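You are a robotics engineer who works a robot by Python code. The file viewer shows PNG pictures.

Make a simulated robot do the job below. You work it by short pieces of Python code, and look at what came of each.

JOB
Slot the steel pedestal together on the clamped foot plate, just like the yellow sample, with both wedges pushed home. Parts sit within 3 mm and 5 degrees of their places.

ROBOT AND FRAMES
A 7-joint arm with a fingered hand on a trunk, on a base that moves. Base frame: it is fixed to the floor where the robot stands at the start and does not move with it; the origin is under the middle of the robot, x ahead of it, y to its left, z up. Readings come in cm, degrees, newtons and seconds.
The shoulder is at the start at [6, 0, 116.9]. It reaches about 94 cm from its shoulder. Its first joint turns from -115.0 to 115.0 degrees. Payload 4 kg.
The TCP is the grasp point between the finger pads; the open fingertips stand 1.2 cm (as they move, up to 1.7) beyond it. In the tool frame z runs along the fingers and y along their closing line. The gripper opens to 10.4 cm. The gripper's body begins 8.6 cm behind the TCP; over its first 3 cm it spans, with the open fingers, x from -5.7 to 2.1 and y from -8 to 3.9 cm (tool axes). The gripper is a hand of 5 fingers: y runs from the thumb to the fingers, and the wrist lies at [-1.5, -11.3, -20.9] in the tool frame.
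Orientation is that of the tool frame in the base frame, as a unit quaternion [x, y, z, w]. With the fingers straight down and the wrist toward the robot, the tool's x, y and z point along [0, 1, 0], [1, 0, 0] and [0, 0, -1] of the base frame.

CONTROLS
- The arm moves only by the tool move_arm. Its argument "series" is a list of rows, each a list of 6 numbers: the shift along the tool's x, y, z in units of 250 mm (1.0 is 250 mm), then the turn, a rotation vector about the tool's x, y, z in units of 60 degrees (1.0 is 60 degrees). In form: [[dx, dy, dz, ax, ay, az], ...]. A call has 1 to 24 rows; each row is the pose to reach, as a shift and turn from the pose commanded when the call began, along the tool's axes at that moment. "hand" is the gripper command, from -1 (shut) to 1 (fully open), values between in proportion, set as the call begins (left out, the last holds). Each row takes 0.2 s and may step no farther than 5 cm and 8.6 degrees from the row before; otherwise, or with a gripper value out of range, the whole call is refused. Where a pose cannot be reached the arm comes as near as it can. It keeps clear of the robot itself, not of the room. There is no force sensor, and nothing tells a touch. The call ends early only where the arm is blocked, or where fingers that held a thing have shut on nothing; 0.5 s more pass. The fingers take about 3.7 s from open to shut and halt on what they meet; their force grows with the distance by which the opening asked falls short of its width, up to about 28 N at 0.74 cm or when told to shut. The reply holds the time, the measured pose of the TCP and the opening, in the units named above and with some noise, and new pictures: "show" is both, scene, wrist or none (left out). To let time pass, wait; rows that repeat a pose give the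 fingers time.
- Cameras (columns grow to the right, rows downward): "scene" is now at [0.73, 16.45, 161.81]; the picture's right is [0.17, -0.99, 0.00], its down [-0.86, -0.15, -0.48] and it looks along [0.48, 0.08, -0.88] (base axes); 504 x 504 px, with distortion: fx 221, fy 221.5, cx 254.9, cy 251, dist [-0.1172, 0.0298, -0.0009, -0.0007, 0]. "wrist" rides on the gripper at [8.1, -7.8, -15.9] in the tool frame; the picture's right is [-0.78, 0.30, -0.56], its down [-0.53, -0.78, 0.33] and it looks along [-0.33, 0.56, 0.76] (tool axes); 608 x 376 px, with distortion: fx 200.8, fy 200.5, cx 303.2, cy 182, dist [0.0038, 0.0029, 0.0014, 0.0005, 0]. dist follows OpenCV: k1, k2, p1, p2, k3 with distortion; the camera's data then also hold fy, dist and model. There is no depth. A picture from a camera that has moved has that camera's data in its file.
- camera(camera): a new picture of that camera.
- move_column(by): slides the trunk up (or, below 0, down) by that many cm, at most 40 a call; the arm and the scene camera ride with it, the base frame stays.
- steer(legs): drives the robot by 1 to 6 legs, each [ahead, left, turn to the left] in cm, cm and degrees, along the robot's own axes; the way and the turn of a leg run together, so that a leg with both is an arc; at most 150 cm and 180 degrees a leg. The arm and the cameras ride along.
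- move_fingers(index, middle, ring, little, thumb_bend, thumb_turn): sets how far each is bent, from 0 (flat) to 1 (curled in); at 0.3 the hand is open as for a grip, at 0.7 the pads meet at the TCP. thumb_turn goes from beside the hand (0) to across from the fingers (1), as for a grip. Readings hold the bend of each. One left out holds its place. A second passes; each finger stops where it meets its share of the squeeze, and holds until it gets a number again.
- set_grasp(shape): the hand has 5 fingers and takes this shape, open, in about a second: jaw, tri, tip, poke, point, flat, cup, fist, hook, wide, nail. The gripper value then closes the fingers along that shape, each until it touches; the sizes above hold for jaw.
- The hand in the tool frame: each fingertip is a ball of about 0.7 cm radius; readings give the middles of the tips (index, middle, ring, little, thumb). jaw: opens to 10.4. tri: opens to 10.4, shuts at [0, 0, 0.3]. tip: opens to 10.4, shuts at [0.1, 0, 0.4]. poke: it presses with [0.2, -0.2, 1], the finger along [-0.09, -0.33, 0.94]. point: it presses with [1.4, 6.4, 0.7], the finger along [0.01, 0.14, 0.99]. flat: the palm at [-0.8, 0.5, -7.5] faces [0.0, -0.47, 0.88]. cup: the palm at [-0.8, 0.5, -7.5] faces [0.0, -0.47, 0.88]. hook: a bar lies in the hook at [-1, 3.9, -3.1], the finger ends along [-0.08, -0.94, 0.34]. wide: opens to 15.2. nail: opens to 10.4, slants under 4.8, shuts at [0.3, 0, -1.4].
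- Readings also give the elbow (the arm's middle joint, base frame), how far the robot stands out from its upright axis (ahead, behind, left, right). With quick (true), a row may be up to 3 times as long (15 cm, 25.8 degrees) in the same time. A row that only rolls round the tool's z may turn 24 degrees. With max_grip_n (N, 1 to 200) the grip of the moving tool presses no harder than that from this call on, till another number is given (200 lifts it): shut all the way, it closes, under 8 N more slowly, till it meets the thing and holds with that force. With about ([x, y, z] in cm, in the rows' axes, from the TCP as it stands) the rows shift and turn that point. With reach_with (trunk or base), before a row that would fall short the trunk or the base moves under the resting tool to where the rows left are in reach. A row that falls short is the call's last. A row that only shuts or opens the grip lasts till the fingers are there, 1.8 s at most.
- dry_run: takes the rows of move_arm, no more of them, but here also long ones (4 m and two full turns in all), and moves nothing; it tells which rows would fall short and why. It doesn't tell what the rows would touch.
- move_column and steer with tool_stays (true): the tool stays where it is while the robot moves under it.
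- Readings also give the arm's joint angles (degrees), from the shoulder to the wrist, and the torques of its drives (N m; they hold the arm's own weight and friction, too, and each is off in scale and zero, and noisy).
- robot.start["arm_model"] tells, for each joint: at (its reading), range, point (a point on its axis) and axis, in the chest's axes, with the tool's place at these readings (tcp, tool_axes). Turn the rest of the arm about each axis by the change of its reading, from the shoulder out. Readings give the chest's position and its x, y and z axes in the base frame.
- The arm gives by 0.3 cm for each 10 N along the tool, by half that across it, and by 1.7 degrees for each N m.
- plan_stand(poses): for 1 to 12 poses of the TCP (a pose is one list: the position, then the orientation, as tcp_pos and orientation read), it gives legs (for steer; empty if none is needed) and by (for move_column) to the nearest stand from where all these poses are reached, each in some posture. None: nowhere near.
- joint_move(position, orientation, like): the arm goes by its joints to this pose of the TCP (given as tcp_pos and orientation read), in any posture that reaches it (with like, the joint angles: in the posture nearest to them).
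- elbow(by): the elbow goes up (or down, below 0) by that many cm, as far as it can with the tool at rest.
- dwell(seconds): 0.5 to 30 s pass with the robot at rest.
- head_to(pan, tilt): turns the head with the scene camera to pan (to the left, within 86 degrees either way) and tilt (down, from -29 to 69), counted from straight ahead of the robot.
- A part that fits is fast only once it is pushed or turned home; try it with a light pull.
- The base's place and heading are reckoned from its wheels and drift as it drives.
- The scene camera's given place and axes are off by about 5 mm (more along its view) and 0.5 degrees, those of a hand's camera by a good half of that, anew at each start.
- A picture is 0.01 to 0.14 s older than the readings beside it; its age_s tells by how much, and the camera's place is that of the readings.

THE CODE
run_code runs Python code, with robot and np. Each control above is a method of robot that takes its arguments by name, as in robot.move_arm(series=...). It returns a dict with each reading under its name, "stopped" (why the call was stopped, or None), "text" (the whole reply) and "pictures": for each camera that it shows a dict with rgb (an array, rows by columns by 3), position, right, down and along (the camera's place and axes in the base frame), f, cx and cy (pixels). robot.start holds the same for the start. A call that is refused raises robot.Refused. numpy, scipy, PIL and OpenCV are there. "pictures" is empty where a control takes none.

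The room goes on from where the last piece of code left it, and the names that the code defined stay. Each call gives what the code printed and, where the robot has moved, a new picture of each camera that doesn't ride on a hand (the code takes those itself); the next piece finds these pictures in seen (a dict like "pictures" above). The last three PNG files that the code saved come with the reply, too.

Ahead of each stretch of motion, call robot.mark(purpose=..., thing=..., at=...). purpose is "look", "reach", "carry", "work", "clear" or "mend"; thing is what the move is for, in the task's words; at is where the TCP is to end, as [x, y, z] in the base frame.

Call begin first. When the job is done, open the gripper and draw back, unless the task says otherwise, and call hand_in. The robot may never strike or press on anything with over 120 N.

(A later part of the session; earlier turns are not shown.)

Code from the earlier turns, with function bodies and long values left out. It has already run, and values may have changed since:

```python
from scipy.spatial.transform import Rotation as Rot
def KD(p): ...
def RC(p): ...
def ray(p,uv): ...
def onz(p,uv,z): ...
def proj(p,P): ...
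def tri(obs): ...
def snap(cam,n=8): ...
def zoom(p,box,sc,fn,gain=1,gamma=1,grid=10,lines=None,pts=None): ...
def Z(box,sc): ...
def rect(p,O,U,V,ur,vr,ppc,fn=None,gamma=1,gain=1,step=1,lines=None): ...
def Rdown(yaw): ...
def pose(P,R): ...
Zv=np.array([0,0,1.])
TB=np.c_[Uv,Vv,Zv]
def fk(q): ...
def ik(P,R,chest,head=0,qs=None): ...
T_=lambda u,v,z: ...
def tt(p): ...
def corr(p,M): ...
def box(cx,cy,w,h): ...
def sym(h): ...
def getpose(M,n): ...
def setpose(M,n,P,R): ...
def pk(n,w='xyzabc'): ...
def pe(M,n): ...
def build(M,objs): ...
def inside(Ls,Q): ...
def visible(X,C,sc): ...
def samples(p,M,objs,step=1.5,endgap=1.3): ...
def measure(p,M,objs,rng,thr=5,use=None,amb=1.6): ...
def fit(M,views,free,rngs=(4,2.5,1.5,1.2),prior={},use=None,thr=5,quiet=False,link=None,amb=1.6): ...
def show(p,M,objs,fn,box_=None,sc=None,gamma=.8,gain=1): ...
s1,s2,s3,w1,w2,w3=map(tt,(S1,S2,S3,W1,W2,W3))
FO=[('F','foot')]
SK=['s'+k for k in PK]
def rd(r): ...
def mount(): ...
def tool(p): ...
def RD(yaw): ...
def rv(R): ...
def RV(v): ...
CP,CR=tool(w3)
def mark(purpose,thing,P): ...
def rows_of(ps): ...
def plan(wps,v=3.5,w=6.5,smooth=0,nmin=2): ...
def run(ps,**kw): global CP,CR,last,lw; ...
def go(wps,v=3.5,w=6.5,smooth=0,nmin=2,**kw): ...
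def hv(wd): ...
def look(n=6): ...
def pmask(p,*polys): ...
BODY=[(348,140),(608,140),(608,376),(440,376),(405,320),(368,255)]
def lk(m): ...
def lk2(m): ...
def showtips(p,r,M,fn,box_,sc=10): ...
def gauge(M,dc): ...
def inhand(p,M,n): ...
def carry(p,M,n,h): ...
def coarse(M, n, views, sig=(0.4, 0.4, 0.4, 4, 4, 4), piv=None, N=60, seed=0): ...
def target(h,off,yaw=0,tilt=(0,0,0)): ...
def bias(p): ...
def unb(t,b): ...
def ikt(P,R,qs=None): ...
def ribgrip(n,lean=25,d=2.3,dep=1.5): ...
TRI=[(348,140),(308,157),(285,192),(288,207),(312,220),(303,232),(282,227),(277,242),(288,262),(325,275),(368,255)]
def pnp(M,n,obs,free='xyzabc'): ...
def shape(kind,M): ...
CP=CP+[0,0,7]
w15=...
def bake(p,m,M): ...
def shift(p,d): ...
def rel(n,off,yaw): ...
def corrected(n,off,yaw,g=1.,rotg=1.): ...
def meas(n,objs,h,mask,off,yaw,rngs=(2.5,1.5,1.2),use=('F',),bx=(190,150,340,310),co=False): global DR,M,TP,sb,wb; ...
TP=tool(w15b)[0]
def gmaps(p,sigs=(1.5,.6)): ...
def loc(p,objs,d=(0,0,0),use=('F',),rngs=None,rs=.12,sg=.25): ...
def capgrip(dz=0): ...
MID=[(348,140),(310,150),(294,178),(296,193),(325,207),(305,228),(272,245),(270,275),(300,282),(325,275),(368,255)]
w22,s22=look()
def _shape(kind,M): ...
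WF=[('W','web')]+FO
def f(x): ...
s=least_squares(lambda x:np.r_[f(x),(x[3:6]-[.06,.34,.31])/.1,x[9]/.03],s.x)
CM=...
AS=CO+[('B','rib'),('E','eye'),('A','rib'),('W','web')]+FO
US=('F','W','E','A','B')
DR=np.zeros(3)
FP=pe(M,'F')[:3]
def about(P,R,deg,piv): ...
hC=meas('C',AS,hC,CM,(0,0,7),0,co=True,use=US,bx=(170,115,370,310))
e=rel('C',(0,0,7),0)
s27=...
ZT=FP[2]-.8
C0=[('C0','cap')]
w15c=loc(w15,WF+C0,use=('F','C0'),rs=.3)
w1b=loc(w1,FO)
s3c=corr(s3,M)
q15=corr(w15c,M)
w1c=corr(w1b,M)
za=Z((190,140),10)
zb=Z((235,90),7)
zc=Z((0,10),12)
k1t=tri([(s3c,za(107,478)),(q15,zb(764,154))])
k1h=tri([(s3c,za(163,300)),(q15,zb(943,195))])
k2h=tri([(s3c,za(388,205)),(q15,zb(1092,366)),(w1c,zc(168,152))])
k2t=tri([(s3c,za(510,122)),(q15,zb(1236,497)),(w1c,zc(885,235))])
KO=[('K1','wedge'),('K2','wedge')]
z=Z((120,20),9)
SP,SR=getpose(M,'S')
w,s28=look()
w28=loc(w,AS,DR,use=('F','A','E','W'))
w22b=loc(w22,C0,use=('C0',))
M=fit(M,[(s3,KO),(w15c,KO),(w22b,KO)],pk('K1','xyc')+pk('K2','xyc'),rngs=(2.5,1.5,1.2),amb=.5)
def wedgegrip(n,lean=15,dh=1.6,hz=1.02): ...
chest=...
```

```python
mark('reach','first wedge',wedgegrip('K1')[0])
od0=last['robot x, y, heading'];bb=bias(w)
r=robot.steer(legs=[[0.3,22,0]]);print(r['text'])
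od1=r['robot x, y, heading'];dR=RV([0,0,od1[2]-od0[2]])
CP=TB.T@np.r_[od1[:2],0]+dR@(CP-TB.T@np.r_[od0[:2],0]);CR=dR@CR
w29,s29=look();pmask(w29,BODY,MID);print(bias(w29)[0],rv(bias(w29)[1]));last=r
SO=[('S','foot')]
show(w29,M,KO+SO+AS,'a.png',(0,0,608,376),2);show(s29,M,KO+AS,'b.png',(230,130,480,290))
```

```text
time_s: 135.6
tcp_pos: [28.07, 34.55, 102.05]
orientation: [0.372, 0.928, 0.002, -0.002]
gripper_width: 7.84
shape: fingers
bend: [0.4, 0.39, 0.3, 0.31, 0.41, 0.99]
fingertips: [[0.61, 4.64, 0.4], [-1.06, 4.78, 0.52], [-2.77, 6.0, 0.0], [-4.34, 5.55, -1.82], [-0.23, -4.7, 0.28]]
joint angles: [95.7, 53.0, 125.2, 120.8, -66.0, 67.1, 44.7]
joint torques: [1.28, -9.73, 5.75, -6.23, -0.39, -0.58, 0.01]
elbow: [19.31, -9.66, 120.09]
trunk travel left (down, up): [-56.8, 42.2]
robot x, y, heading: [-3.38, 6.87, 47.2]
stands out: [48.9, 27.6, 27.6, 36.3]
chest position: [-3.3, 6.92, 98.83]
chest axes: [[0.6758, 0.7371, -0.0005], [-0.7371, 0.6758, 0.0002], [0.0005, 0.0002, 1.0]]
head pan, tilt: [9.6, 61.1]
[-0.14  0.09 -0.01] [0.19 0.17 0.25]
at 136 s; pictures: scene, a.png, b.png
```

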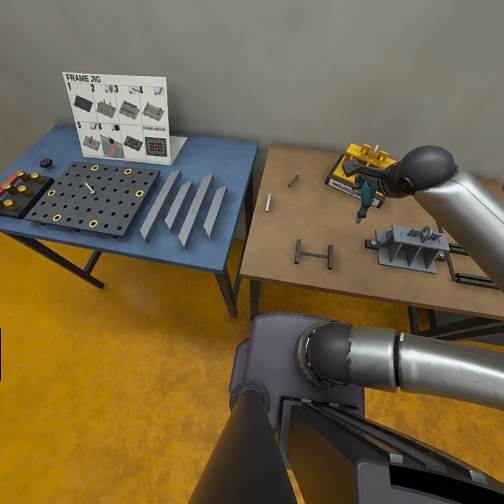

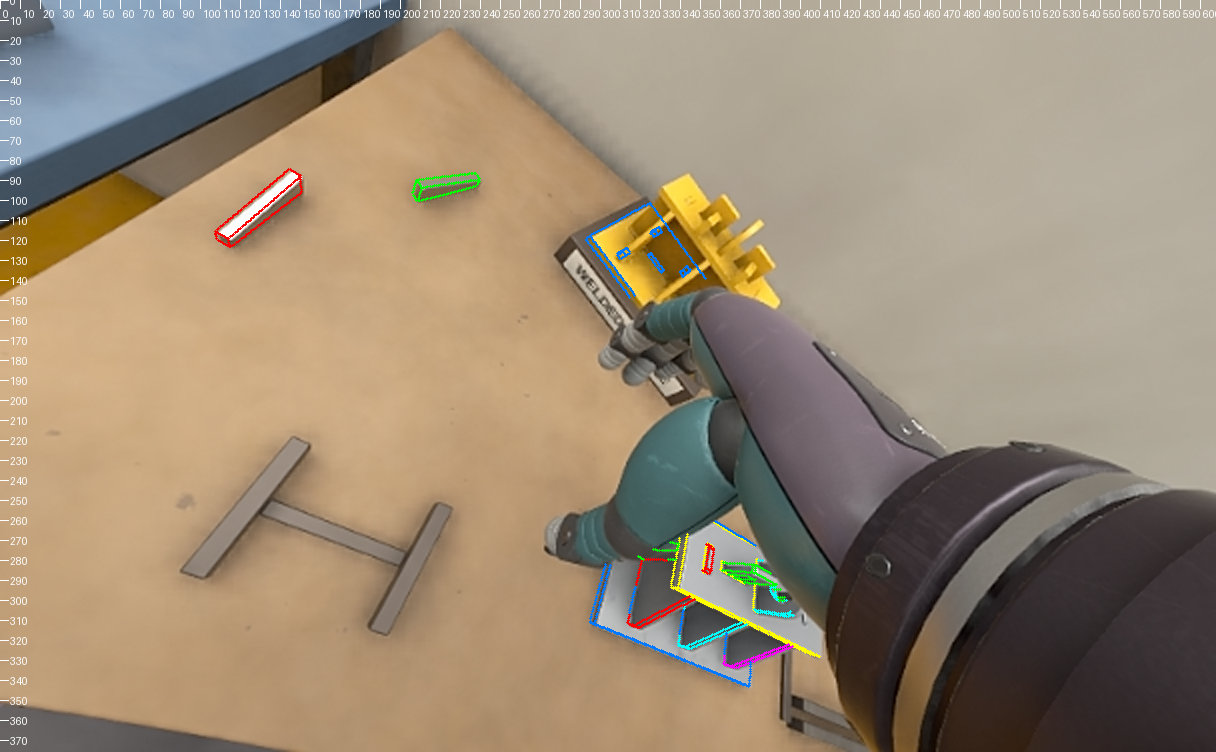

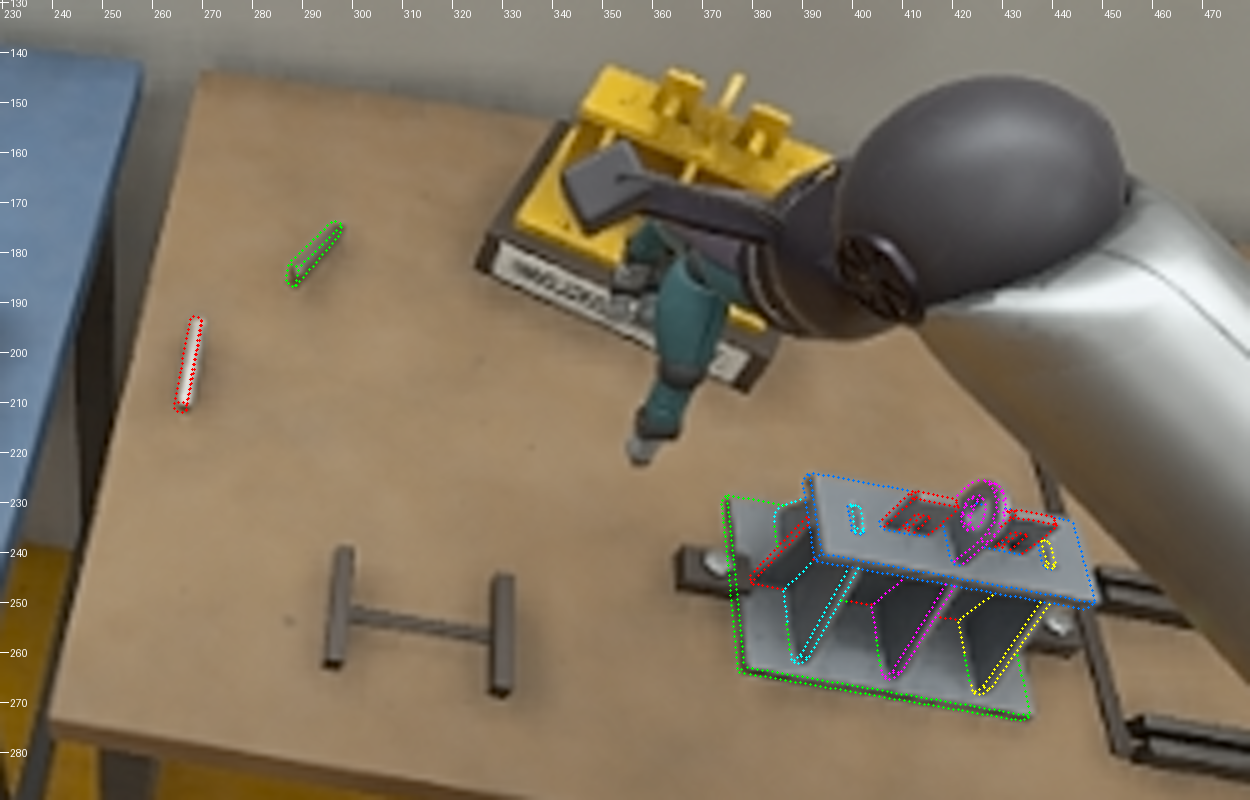

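```python
chest=np.array(r['chest position']);CR=RV([0,0,.2])@CR
w29b=loc(w29,KO+AS,use=('K1','K2','F','C','A','E','B'),rs=.3)
G1=wedgegrip('K1');pre=(G1[0]+[0,0,4.5],G1[1])
ps=plan([(pre[0]+[3,-1,3],RV([0,0,-8])@pre[1]),pre],3.2,7,.8);d=robot.dry_run(series=rows_of(ps))['text'];print(len(ps),d[:60])
assert d.startswith('every')
run(ps,hand=hv(2.8));print(last['joint angles'],last['fingertips'])
w30,s30=look();pmask(w30,BODY,TRI);K1=KO[:1]
M=coarse(M,'K1',[(w30,K1)],sig=(.3,.3,.01,.01,.01,1))
M=fit(M,[(w30,K1)],pk('K1','xyc')+['kL','k0','k1','kt'],rngs=(2,1.5,1.2))
m=fit(M,[(w30,K1),(w29,K1)],pk('K1','xyzc')+['kL','k0','k1','kt'],rngs=(2,1.5,1.2))
show(w30,M,K1,'a.png',(200,170,320,270))
```

```text
loc: cam shift [-0.06  0.08  0.  ] rot [-0.09  0.08  0.18]
16 every row is in reach
fingertips at the last pose, as now be
t 139.9 cmd [-27.63  56.02  90.96] err [-0.11  0.07  0.14] rot err [ 0.32  0.09 -0.1 ] w 2.82
[28.3, 83.0, 101.7, 73.2, -52.2, 83.4, -36.4] [[0.94, 2.09, 0.42], [-0.9, 2.15, 0.37], [-2.46, -0.66, -5.46], [-3.59, -0.8, -6.21], [0.02, -2.19, 0.33]]
coarse [ 0.26 -0.04 -0.   -0.   -0.   -0.15] [-61, -61, -61, -61, -61]
n [89] rms 0.08 K1.x=-27.29(0.81) K1.y=64.89(659.29) K1.c=-89.78(6.86) kL=28.38(1318.55) k0=4.90(191.37) k1=1.02(0.12) kt=0.77(0.02)
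n [4, 12] rms 0.11 K1.x=-25.59(4.06) K1.y=43.58(42.33) K1.z=85.55(0.50) K1.c=-77.56(56.43) kL=-14.54(83.83) k0=6.07(15.68) k1=1.03(0.46) kt=0.73(0.17)
at 140 s; pictures: scene, a.png
```

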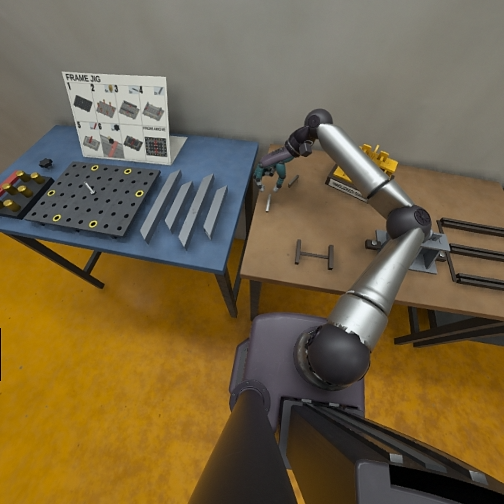

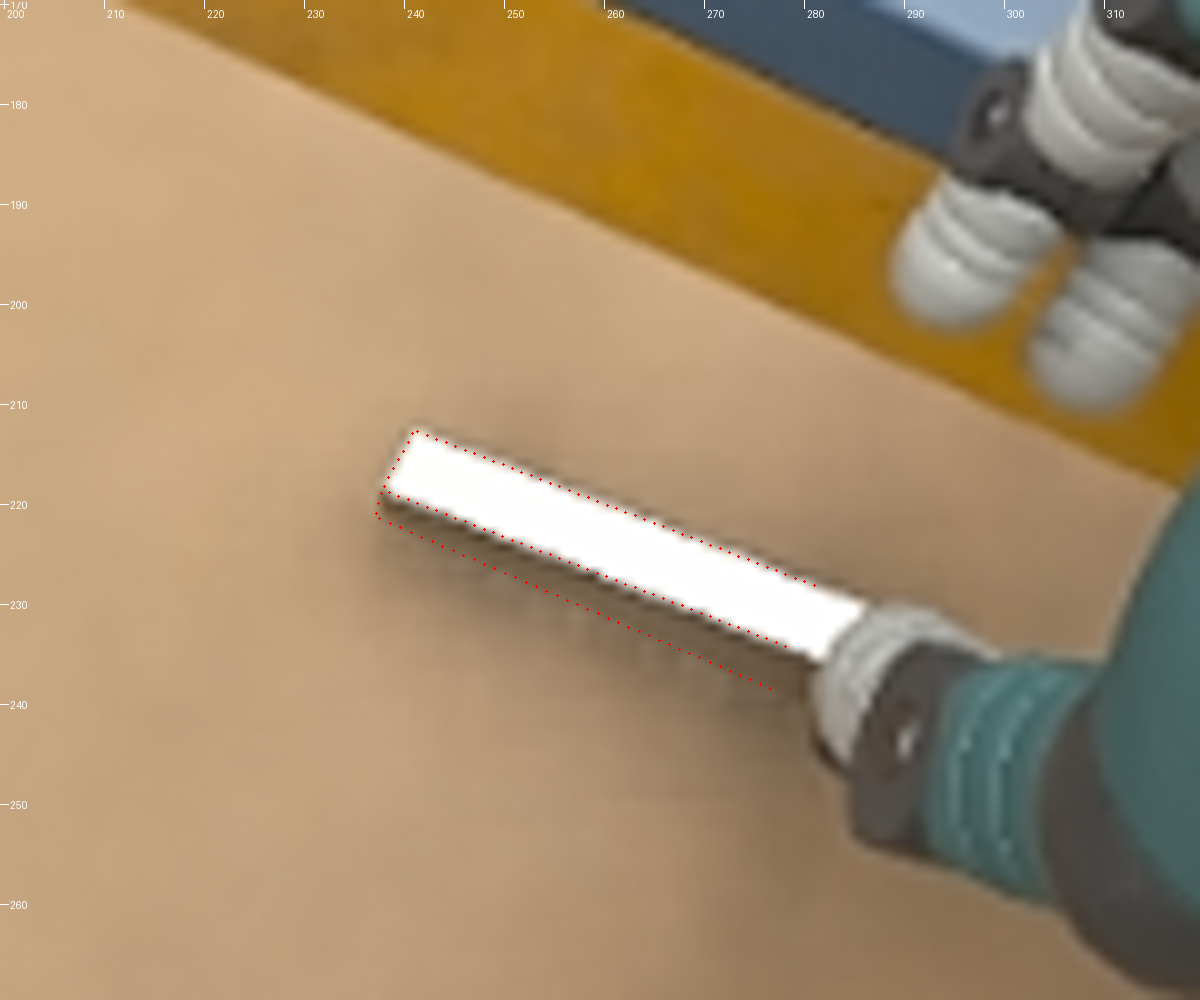

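```python
print(TB.T@np.array(last['elbow']))
M.update(kL=7.,k0=1.95,k1=1.,kt=.78);setpose(M,'K1',(-27.27,54.2,ZT),(0,0,-89.7))
r=robot.elbow(by=21);print(r['joint angles'],TB.T@np.array(r['elbow']),r['stopped']);last=r
w31,s31=look();pmask(w31,BODY,TRI);print(bias(w31)[0],rv(bias(w31)[1]))
M=fit(M,[(w31,K1)],pk('K1','xyc'),rngs=(3,2,1.5,1.2))
m=fit(M,[(w30,K1),(w31,K1),(w29b,K1)],pk('K1','xyzc')+['kL','k0','k1','kt'],rngs=(2,1.5,1.2),prior={'kL':.2,'k0':.1,'k1':.1})
show(w29b,m,K1,'a.png')
```

```text
[  8.65  39.58 103.3 ]
[11.1, 44.8, 33.1, 73.1, 17.8, 70.8, -76.6] [ -2.65  33.18 123.74] None
[-0.08  0.1   0.14] [ 0.3   0.09 -0.14]
n [89] rms 0.09 K1.x=-27.25(0.01) K1.y=54.20(0.03) K1.c=-89.78(0.32)
n [88, 89, 61] rms 0.15 K1.x=-27.16(0.04) K1.y=54.11(0.05) K1.z=85.28(0.11) K1.c=-89.87(0.37) kL=6.79(0.10) k0=2.00(0.08) k1=1.01(0.06) kt=0.76(0.01)
at 142 s; pictures: scene, a.png
```

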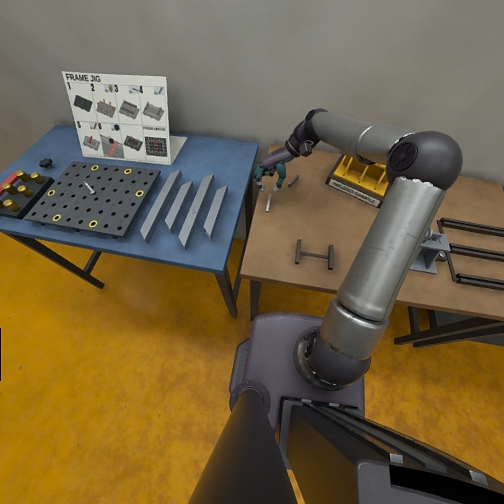

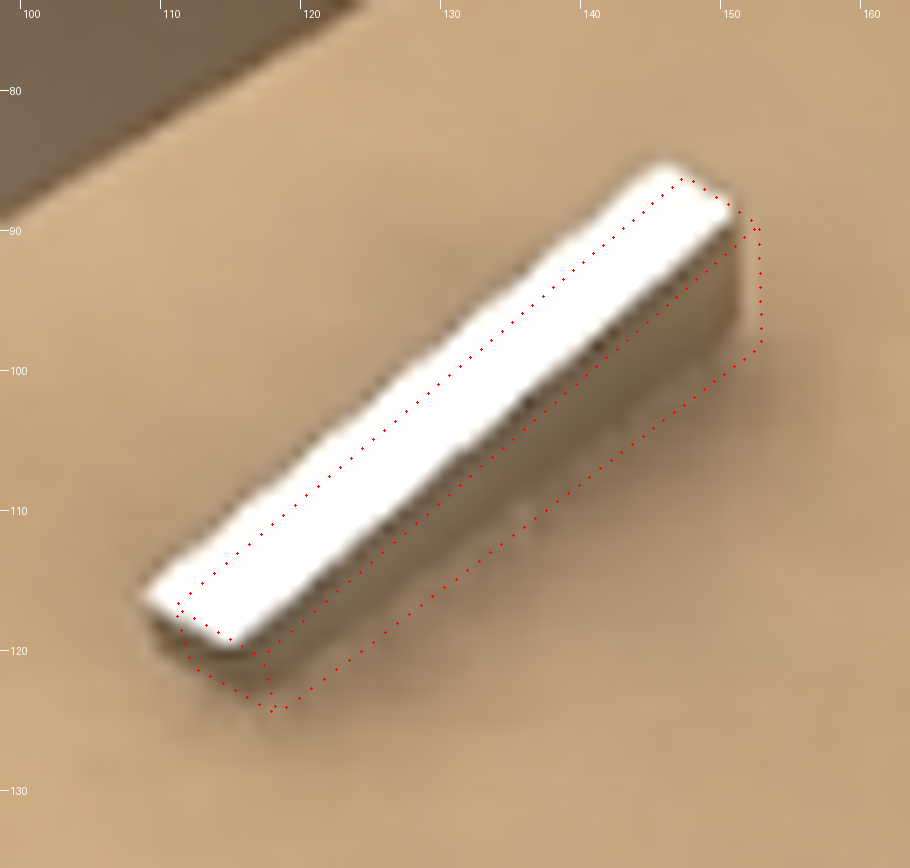

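```python
showtips(dict(s31,position=s31['position']),last,M,'b.png',(245,160,300,220),18) if False else None
def tips_in(sp,wp_,r,fn,bx,sc,extra=[]):
    P,R=tool(wp_);q=corr(sp,M);Ls=list(extra)
    for i in(0,1,4):
        X=P+R@np.array(r['fingertips'][i]);d=X-q['position'];d/=np.linalg.norm(d);e1=np.cross(d,[1,0,0]);e1/=np.linalg.norm(e1);e2=np.cross(d,e1)
        Ls.append([X+(.7 if i==4 else .58)*(np.cos(a)*e1+np.sin(a)*e2) for a in np.linspace(0,6.29,30)])
    zoom(q,bx,sc,fn,lines=Ls,gamma=.8)
o=build(M,K1)[0]
tips_in(s31,w31,last,'a.png',(245,165,300,220),20,[[a,b] for a,b in zip(o['A'],o['B'])])
```

```text
at 142 s; pictures: a.png
```

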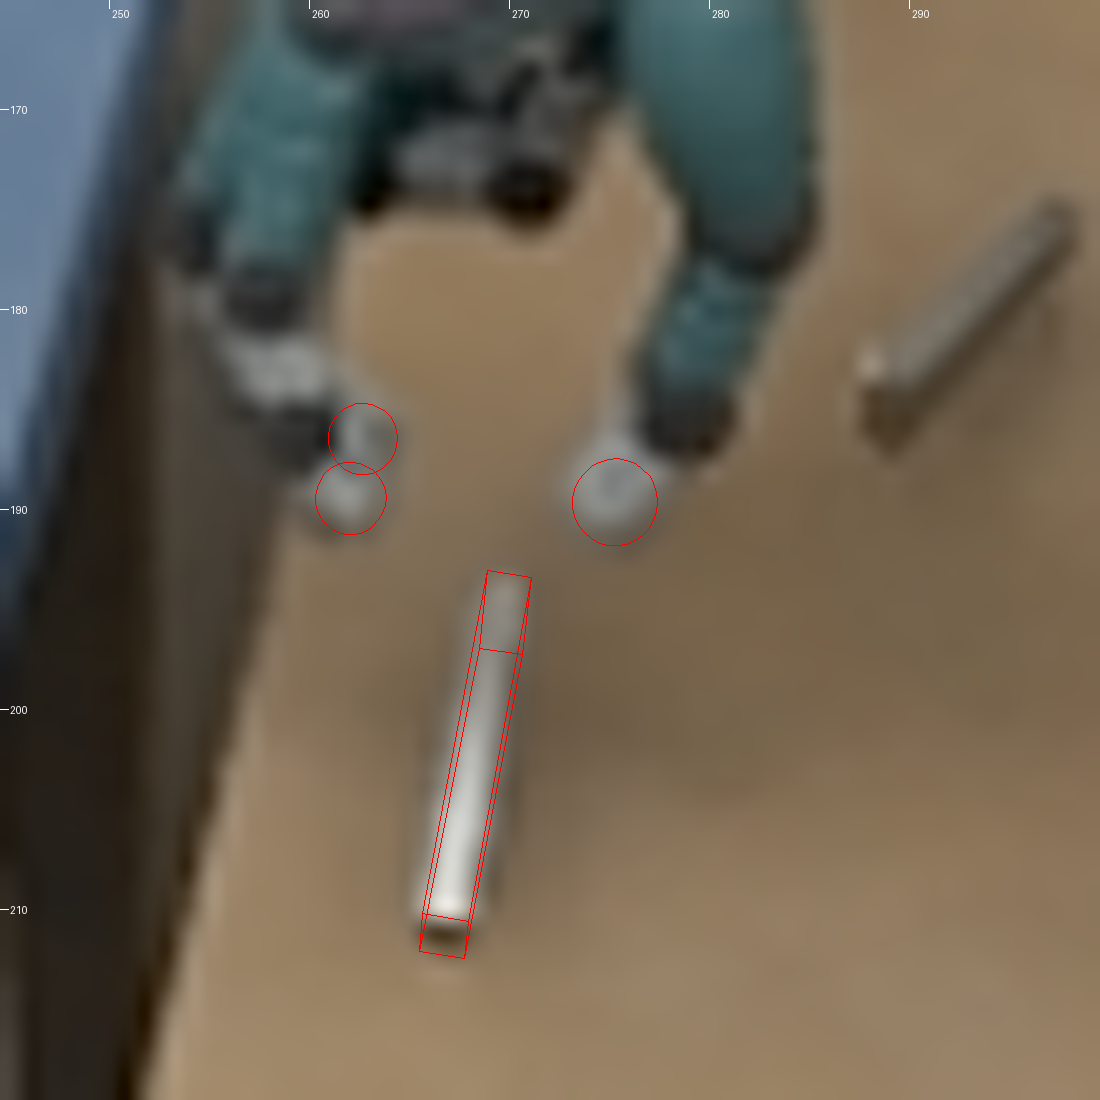

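```python
G1=unb(wedgegrip('K1',hz=1.08),(bias(w31)[0]*.8,bias(w31)[1]))
go([G1],v=1.6)
w32,s32=look();pmask(w32,BODY,TRI)
M=fit(M,[(w32,K1)],pk('K1','xyc'),rngs=(3,2,1.5,1.2));h1=inhand(w32,M,'K1');print(h1[0])
def tipsin(p,n): 
    P,R=tool(p);Q,S=getpose(M,n);print('tips in part frame',[(S.T@(P+R@np.array(last['fingertips'][i])-Q)) for i in(0,1,4)])
tipsin(w32,'K1');w=dict(w32,mask=None)
show(w,M,K1,'a.png',(230,170,330,260))
```

```text
t 143.6 cmd [-27.27  55.92  86.41] err [0.01 0.28 0.08] rot err [0.34 0.05 0.01] w 2.82
n [122] rms 0.09 K1.x=-27.20(0.01) K1.y=54.21(0.02) K1.c=-89.74(0.20)
[ 1.56 -0.03  1.91]
tips in part frame [array([-0.98, -2.13,  1.28]), array([-2.77, -2.19,  0.85]), array([-1.9 ,  2.15,  1.13])]
at 144 s; pictures: scene, a.png
```

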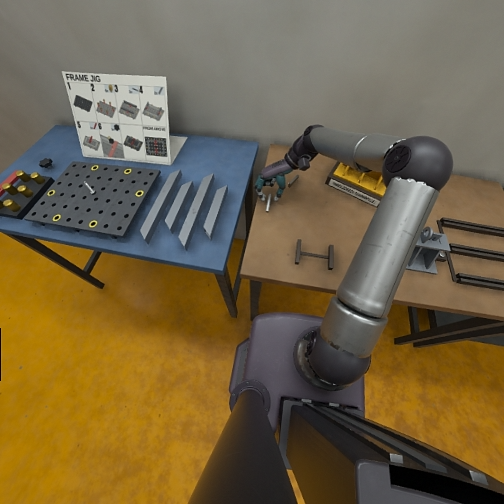

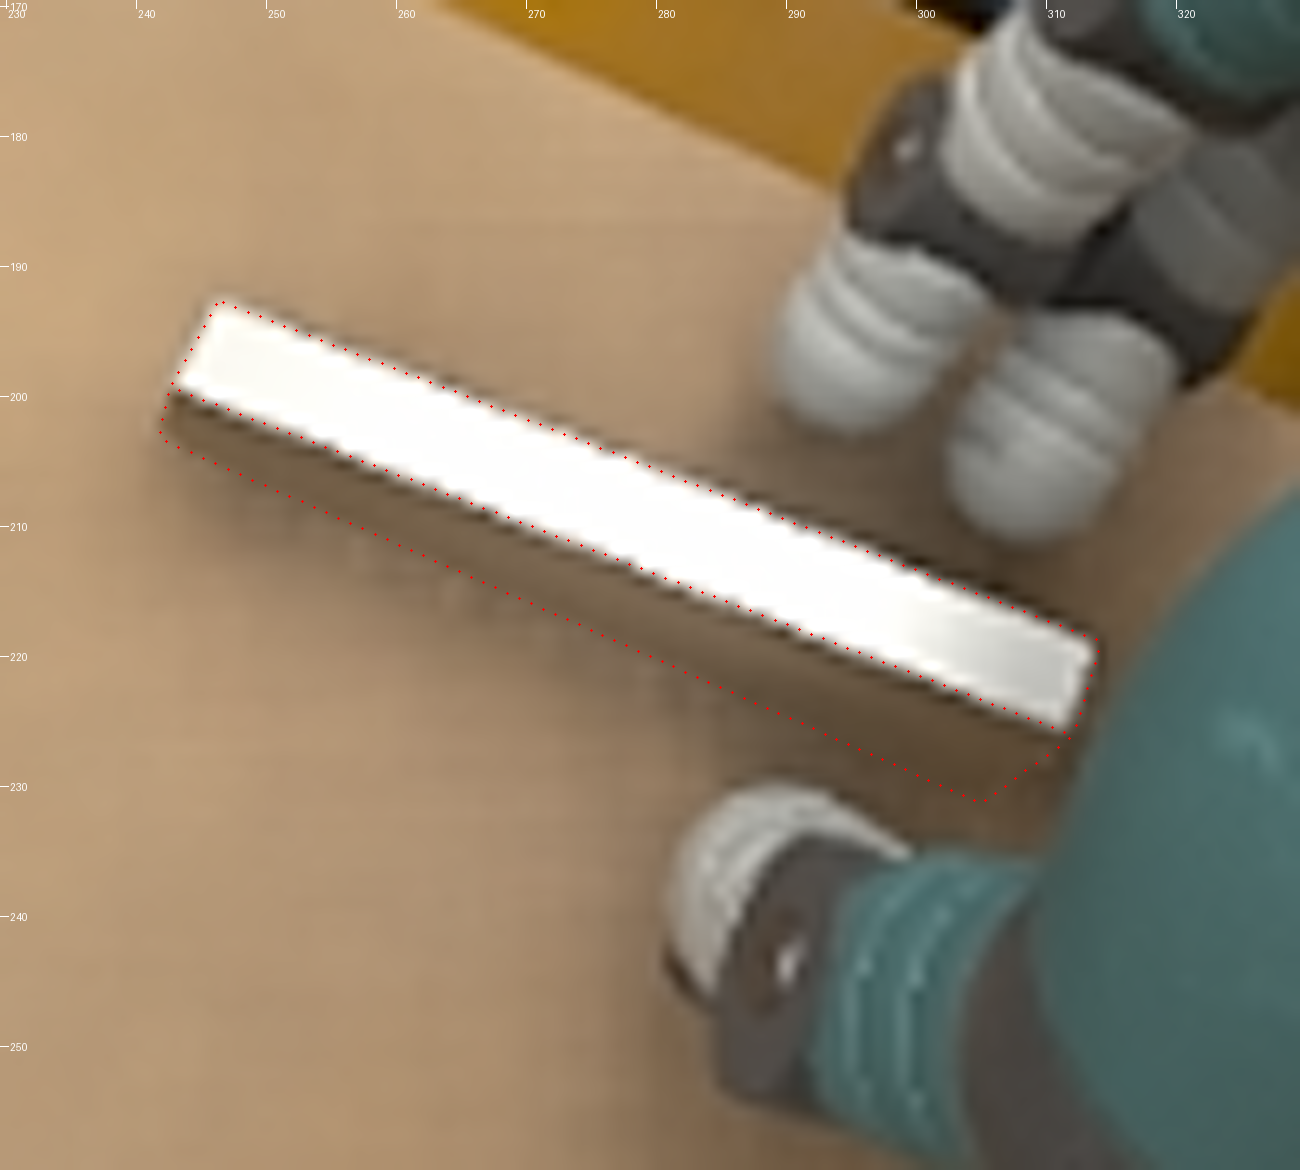

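```python
run([(CP+[0,-.15,-.1],CR)])
r=robot.move_fingers(index=.7,middle=.7,thumb_bend=.7);print(r['fingertips'],r['bend'],r['gripper_width']);last=r
CK=[(348,140),(303,168),(296,187),(288,191),(287,205),(313,215),(309,224),(303,218),(284,216),(282,232),(290,241),(320,258),(368,250)]
w33=tt(snap('wrist',4));pmask(w33,BODY,CK)
M=fit(M,[(w33,K1)],pk('K1','xyc'),rngs=(3,2,1.5,1.2));h1=inhand(w33,M,'K1');print(h1[0]);tipsin(w33,'K1')
show(w33,M,K1,'b.png',(230,170,330,260))
mark('carry','first wedge',target(h1,(3,-1.1,7.8),90)[0])
go([(CP+[0,0,4],CR)],v=1.5);print(last['fingertips'])
w34,s34=look();pmask(w34,BODY,CK);carry(w34,M,'K1',h1)
show(w34,M,K1,'a.png',(230,170,330,260))
```

```text
t 144.1 cmd [-27.27  55.77  86.31] err [-0.14  0.41  0.15] rot err [0.48 0.15 0.1 ] w 2.82
[[0.51, 0.79, 0.52], [-1.07, 0.81, 0.39], [-2.46, -0.66, -5.46], [-3.59, -0.8, -6.21], [-0.02, -1.13, 0.4]] [0.68, 0.69, 0.95, 0.96, 0.69, 1.0] 0.43
n [106] rms 0.09 K1.x=-27.39(0.01) K1.y=54.17(0.02) K1.c=-94.97(0.21)
[1.42 0.01 2.01]
tips in part frame [array([-1.18, -0.9 ,  1.2 ]), array([-2.74, -1.07,  0.92]), array([-1.91,  0.96,  1.18])]
t 147.1 cmd [-27.27  55.77  90.31] err [-0.06  0.2   0.16] rot err [0.28 0.17 0.07] w 0.57
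[[0.33, 1.27, 0.38], [-1.11, 1.02, 0.49], [-2.46, -0.66, -5.46], [-3.59, -0.8, -6.21], [-0.16, -0.72, 0.25]]
at 147 s; pictures: scene, b.png, a.png
```

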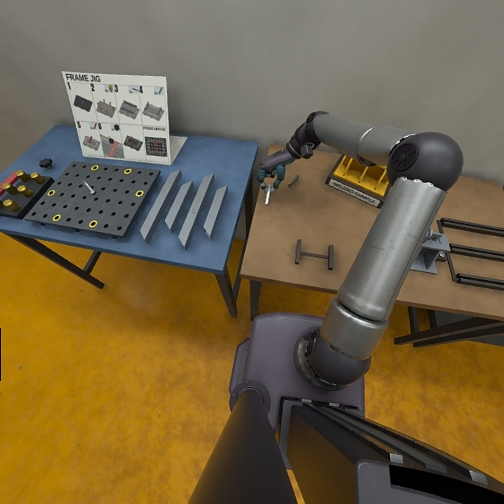

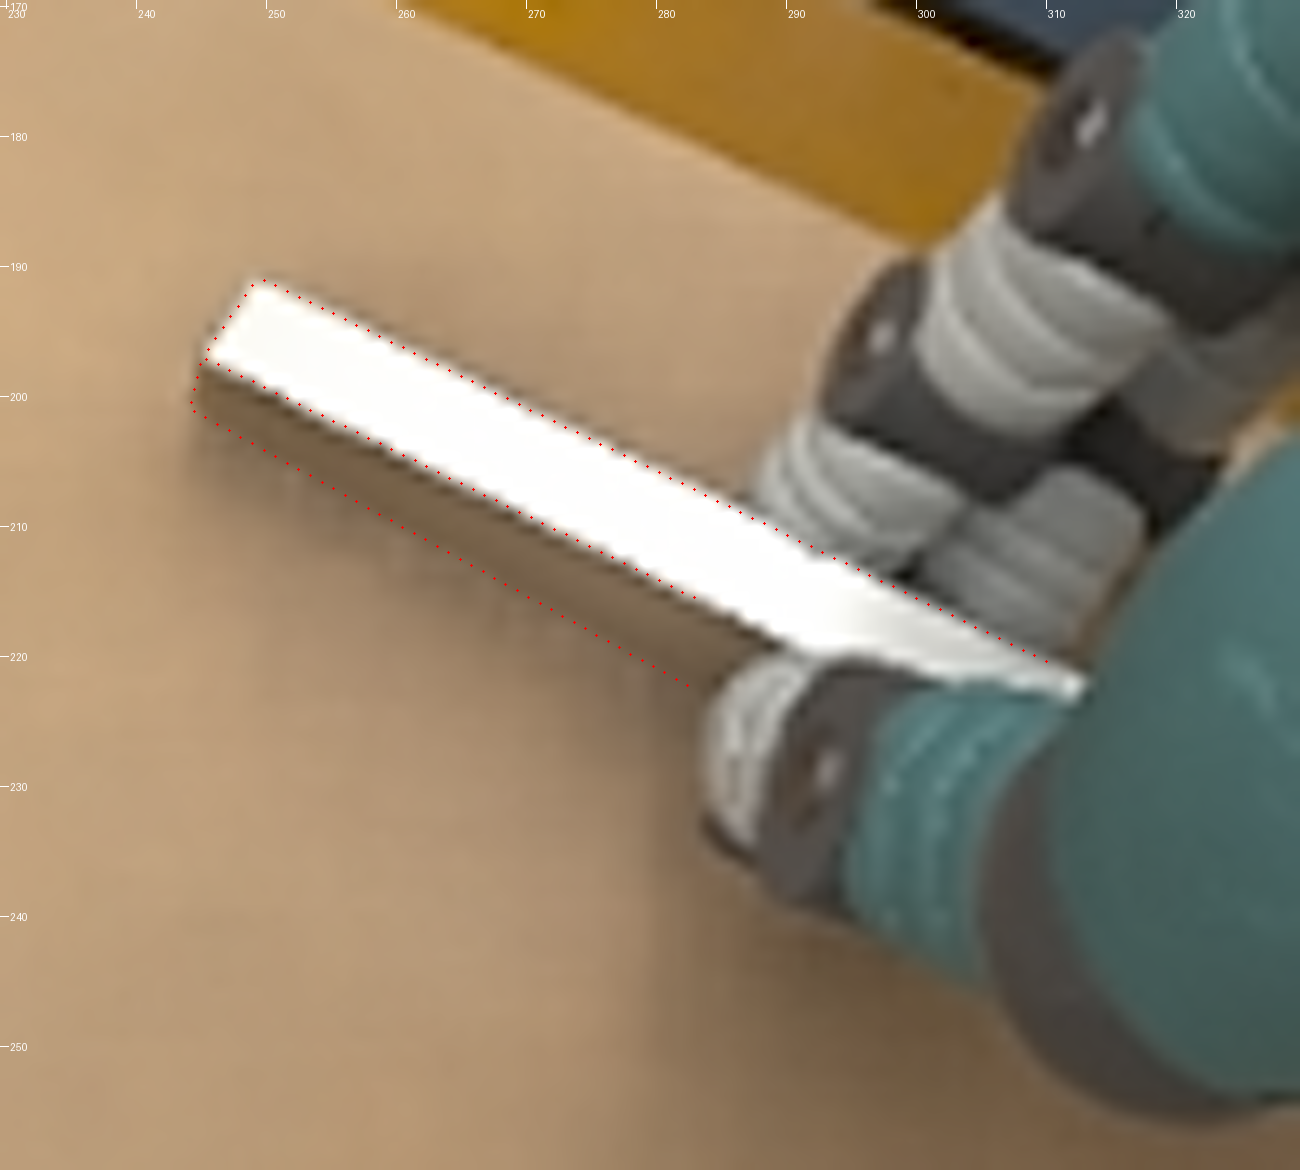

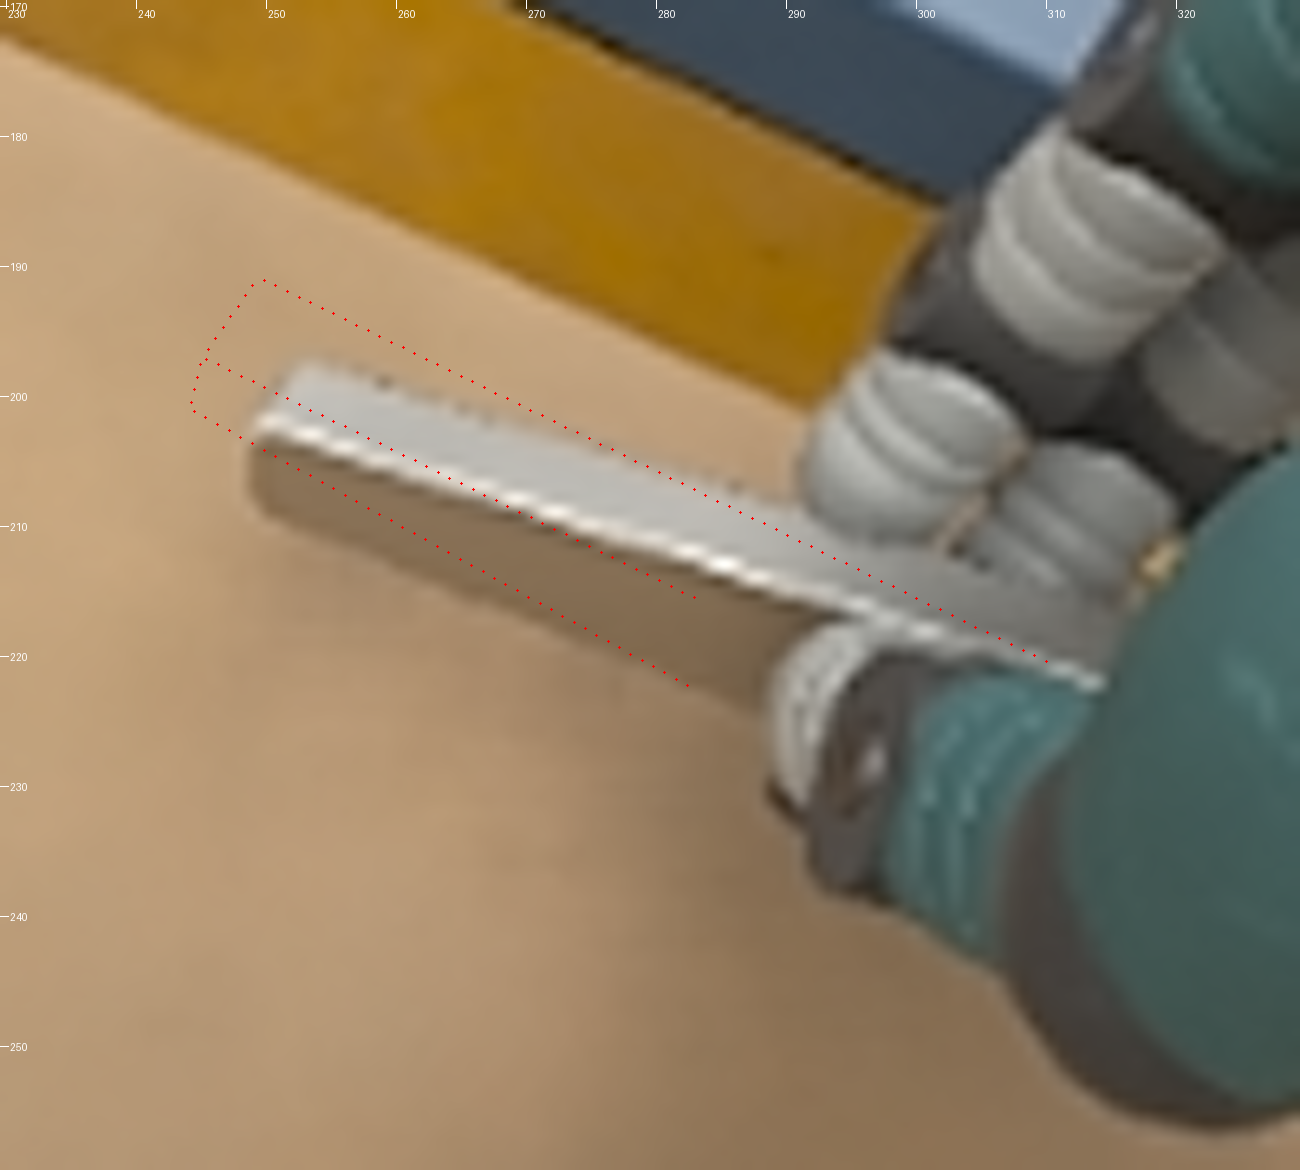

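```python
z=Z((230,170),13);print(last['bend'],last['gripper_width'])
M=pnp(M,'K1',[(w34,X,z(*u)) for X,u in[((3.5,.39,1.0),(250,428)),((3.5,-.39,1.0),(297,352)),((3.5,.39,0),(248,512)),((-3.5,.39,1.95),(1108,688))]])
CK2=[(348,140),(305,168),(296,192),(290,203),(291,211),(314,218),(312,223),(300,218),(288,216),(286,232),(292,241),(320,258),(368,250)];pmask(w34,BODY,CK2)
M=fit(M,[(w34,K1)],pk('K1'),rngs=(2,1.5,1.2));h1=inhand(w34,M,'K1');print(h1[0]);tipsin(w34,'K1')
show(dict(w34,mask=None),M,K1,'a.png',(230,170,330,260))
o=build(M,K1)[0];tips_in(s34,w34,last,'b.png',(245,165,300,220),20,[[a,b] for a,b in zip(o['A'],o['B'])])
```

```text
[0.66, 0.67, 0.95, 0.96, 0.69, 1.0] 0.57
pnp [-27.3   54.65  88.63  12.2   15.57 -94.02] [-0.24 -0.16  0.09  0.63  0.08 -0.45  0.08 -0.01]
n [94] rms 0.10 K1.x=-27.44(0.14) K1.y=54.69(0.03) K1.z=88.20(0.34) K1.a=14.12(1.34) K1.b=9.23(6.00) K1.c=-91.42(2.70)
[0.66 0.12 2.53]
tips in part frame [array([-1.14, -0.69,  2.06]), array([-2.42, -0.66,  1.34]), array([-1.71,  1.2 ,  1.49])]
at 147 s; pictures: a.png, b.png
```

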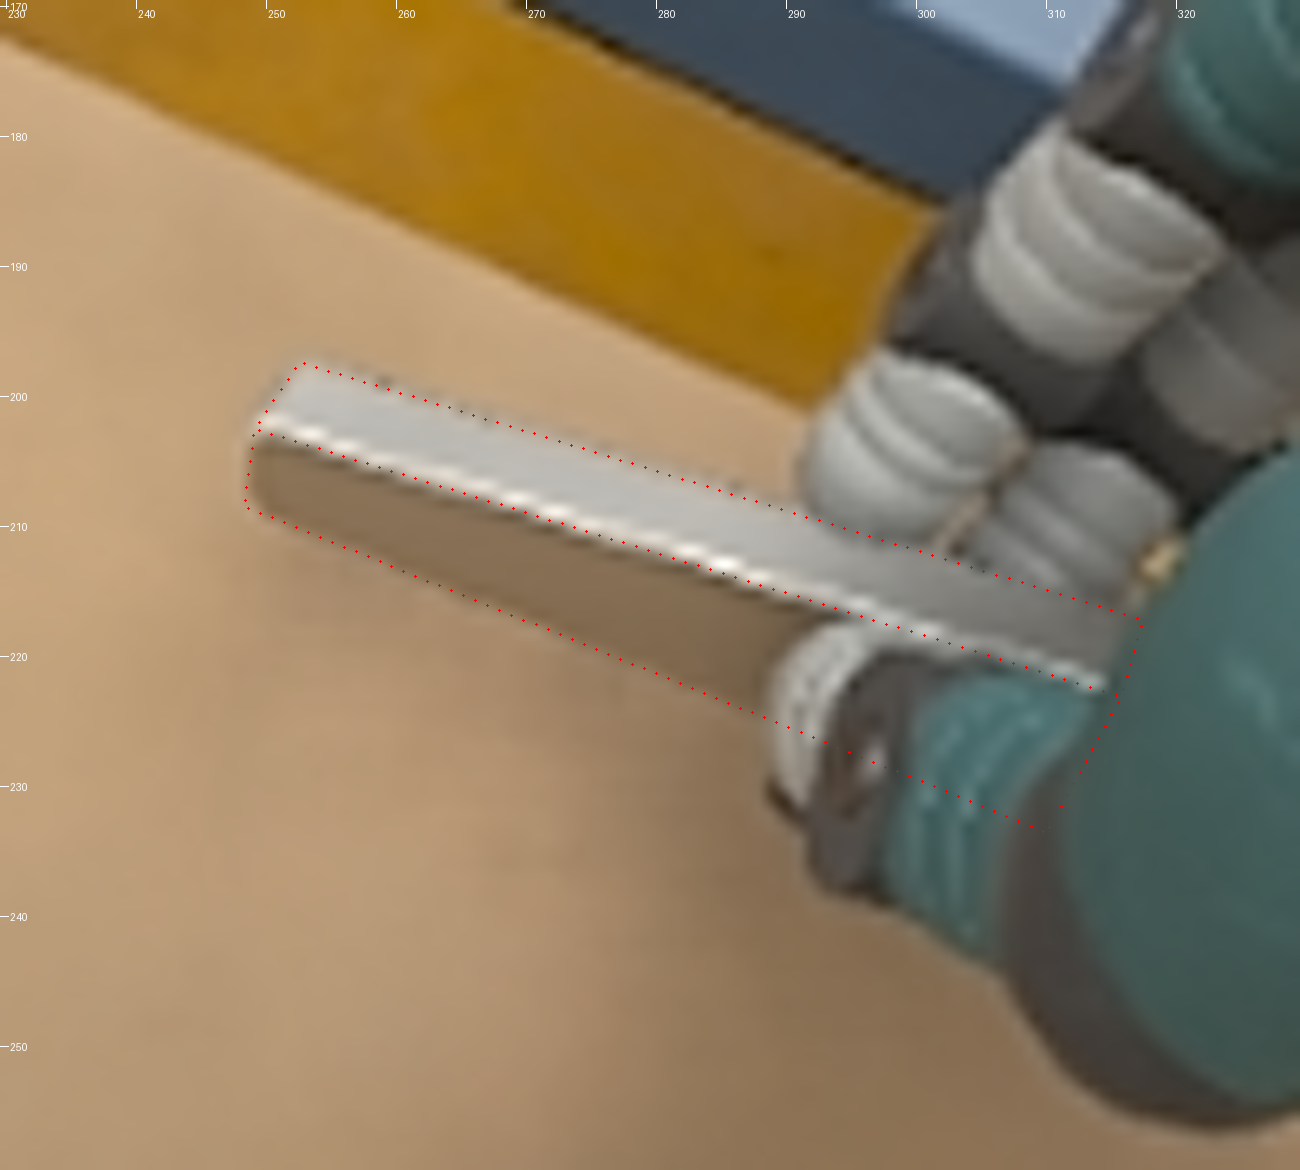

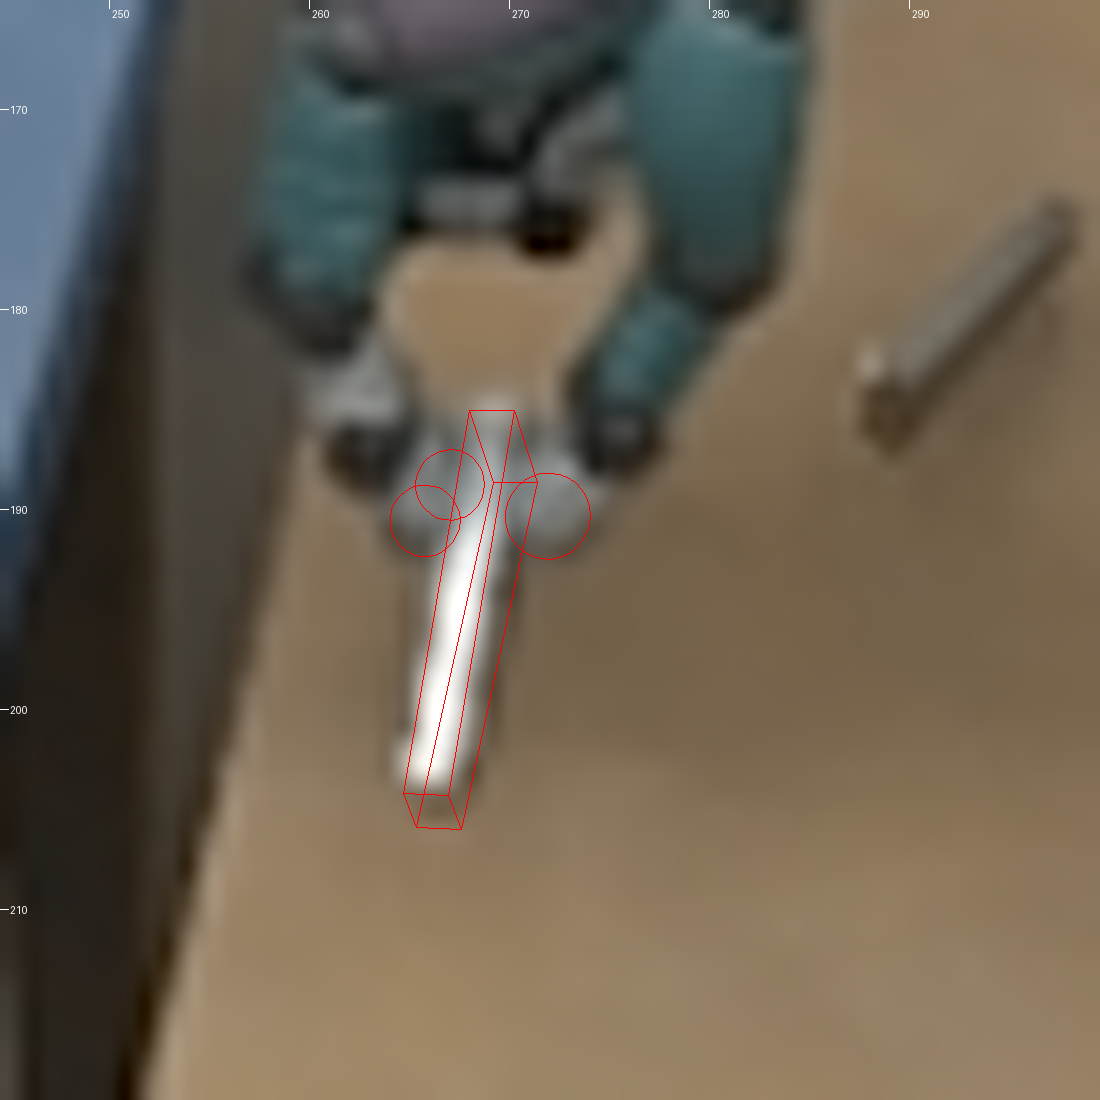

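```python
pmask(s34,[(250,160),(290,160),(290,194),(250,194)])
s34b=shift(s34,(0,-.1,-.12))
M=fit(M,[(w34,K1),(s34b,K1)],pk('K1'),rngs=(1.5,1.2),amb=.8);h1=inhand(w34,M,'K1');tipsin(w34,'K1')
def place(n,h,P,yaw,tilt=(0,0)):
    R=Rot.from_euler('xyz',[tilt[0],tilt[1],yaw],degrees=True).as_matrix()@h[1].T;return np.array(P)-R@h[0],R
bb=bias(w34);t1=unb(place('K1',h1,(-27.3,54.4,ZT+1.2),-91,(4,3)),bb);t2=unb(place('K1',h1,(-27.3,54.4,ZT+.05),-91,(4,3)),bb);print(t2[0],rv(t2[1]@CR.T))
print([t2[0][2]+bb[0][2]+(t2[1]@np.array(last['fingertips'][i]))[2]-ZT for i in range(5)])
mark('mend','first wedge',t2[0])
go([t1,t2],v=.7,w=4);print(last['fingertips'],last['joint torques'])
w35,s35=look();pmask(w35,BODY,CK2);carry(w35,M,'K1',h1);print(pe(M,'K1'))
show(dict(w35,mask=None),M,K1,'a.png',(230,170,330,260))
o=build(M,K1)[0];tips_in(s35,w35,last,'b.png',(245,165,300,220),20,[[a,b] for a,b in zip(o['A'],o['B'])])
```

```text
n [92, 19] rms 0.11 K1.x=-27.40(0.07) K1.y=54.69(0.03) K1.z=88.29(0.17) K1.a=14.09(1.17) K1.b=9.72(4.74) K1.c=-91.63(2.14)
tips in part frame [array([-1.13, -0.75,  1.98]), array([-2.4 , -0.73,  1.25]), array([-1.7 ,  1.13,  1.4 ])]
[-26.84  55.73  86.91] [-6.46 10.21  1.68]
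[np.float64(2.0260168820281166), np.float64(1.358979657220729), np.float64(6.014989568294496), np.float64(6.266683464219426), np.float64(1.6139576654660743)]
t 149.0 cmd [-26.84  55.73  86.91] err [-0.07  0.2   0.24] rot err [ 0.44  0.33 -0.15] w 0.41
[[0.23, 0.85, 0.07], [-1.05, 0.85, 0.46], [-2.46, -0.66, -5.46], [-3.59, -0.8, -6.21], [-0.09, -1.06, 0.48]] [1.41, -19.63, 4.02, -5.83, 0.64, 0.11, -0.07]
[-27.33  54.4   85.17   3.83   3.17 -91.23]
at 149 s; pictures: scene, a.png, b.png
```

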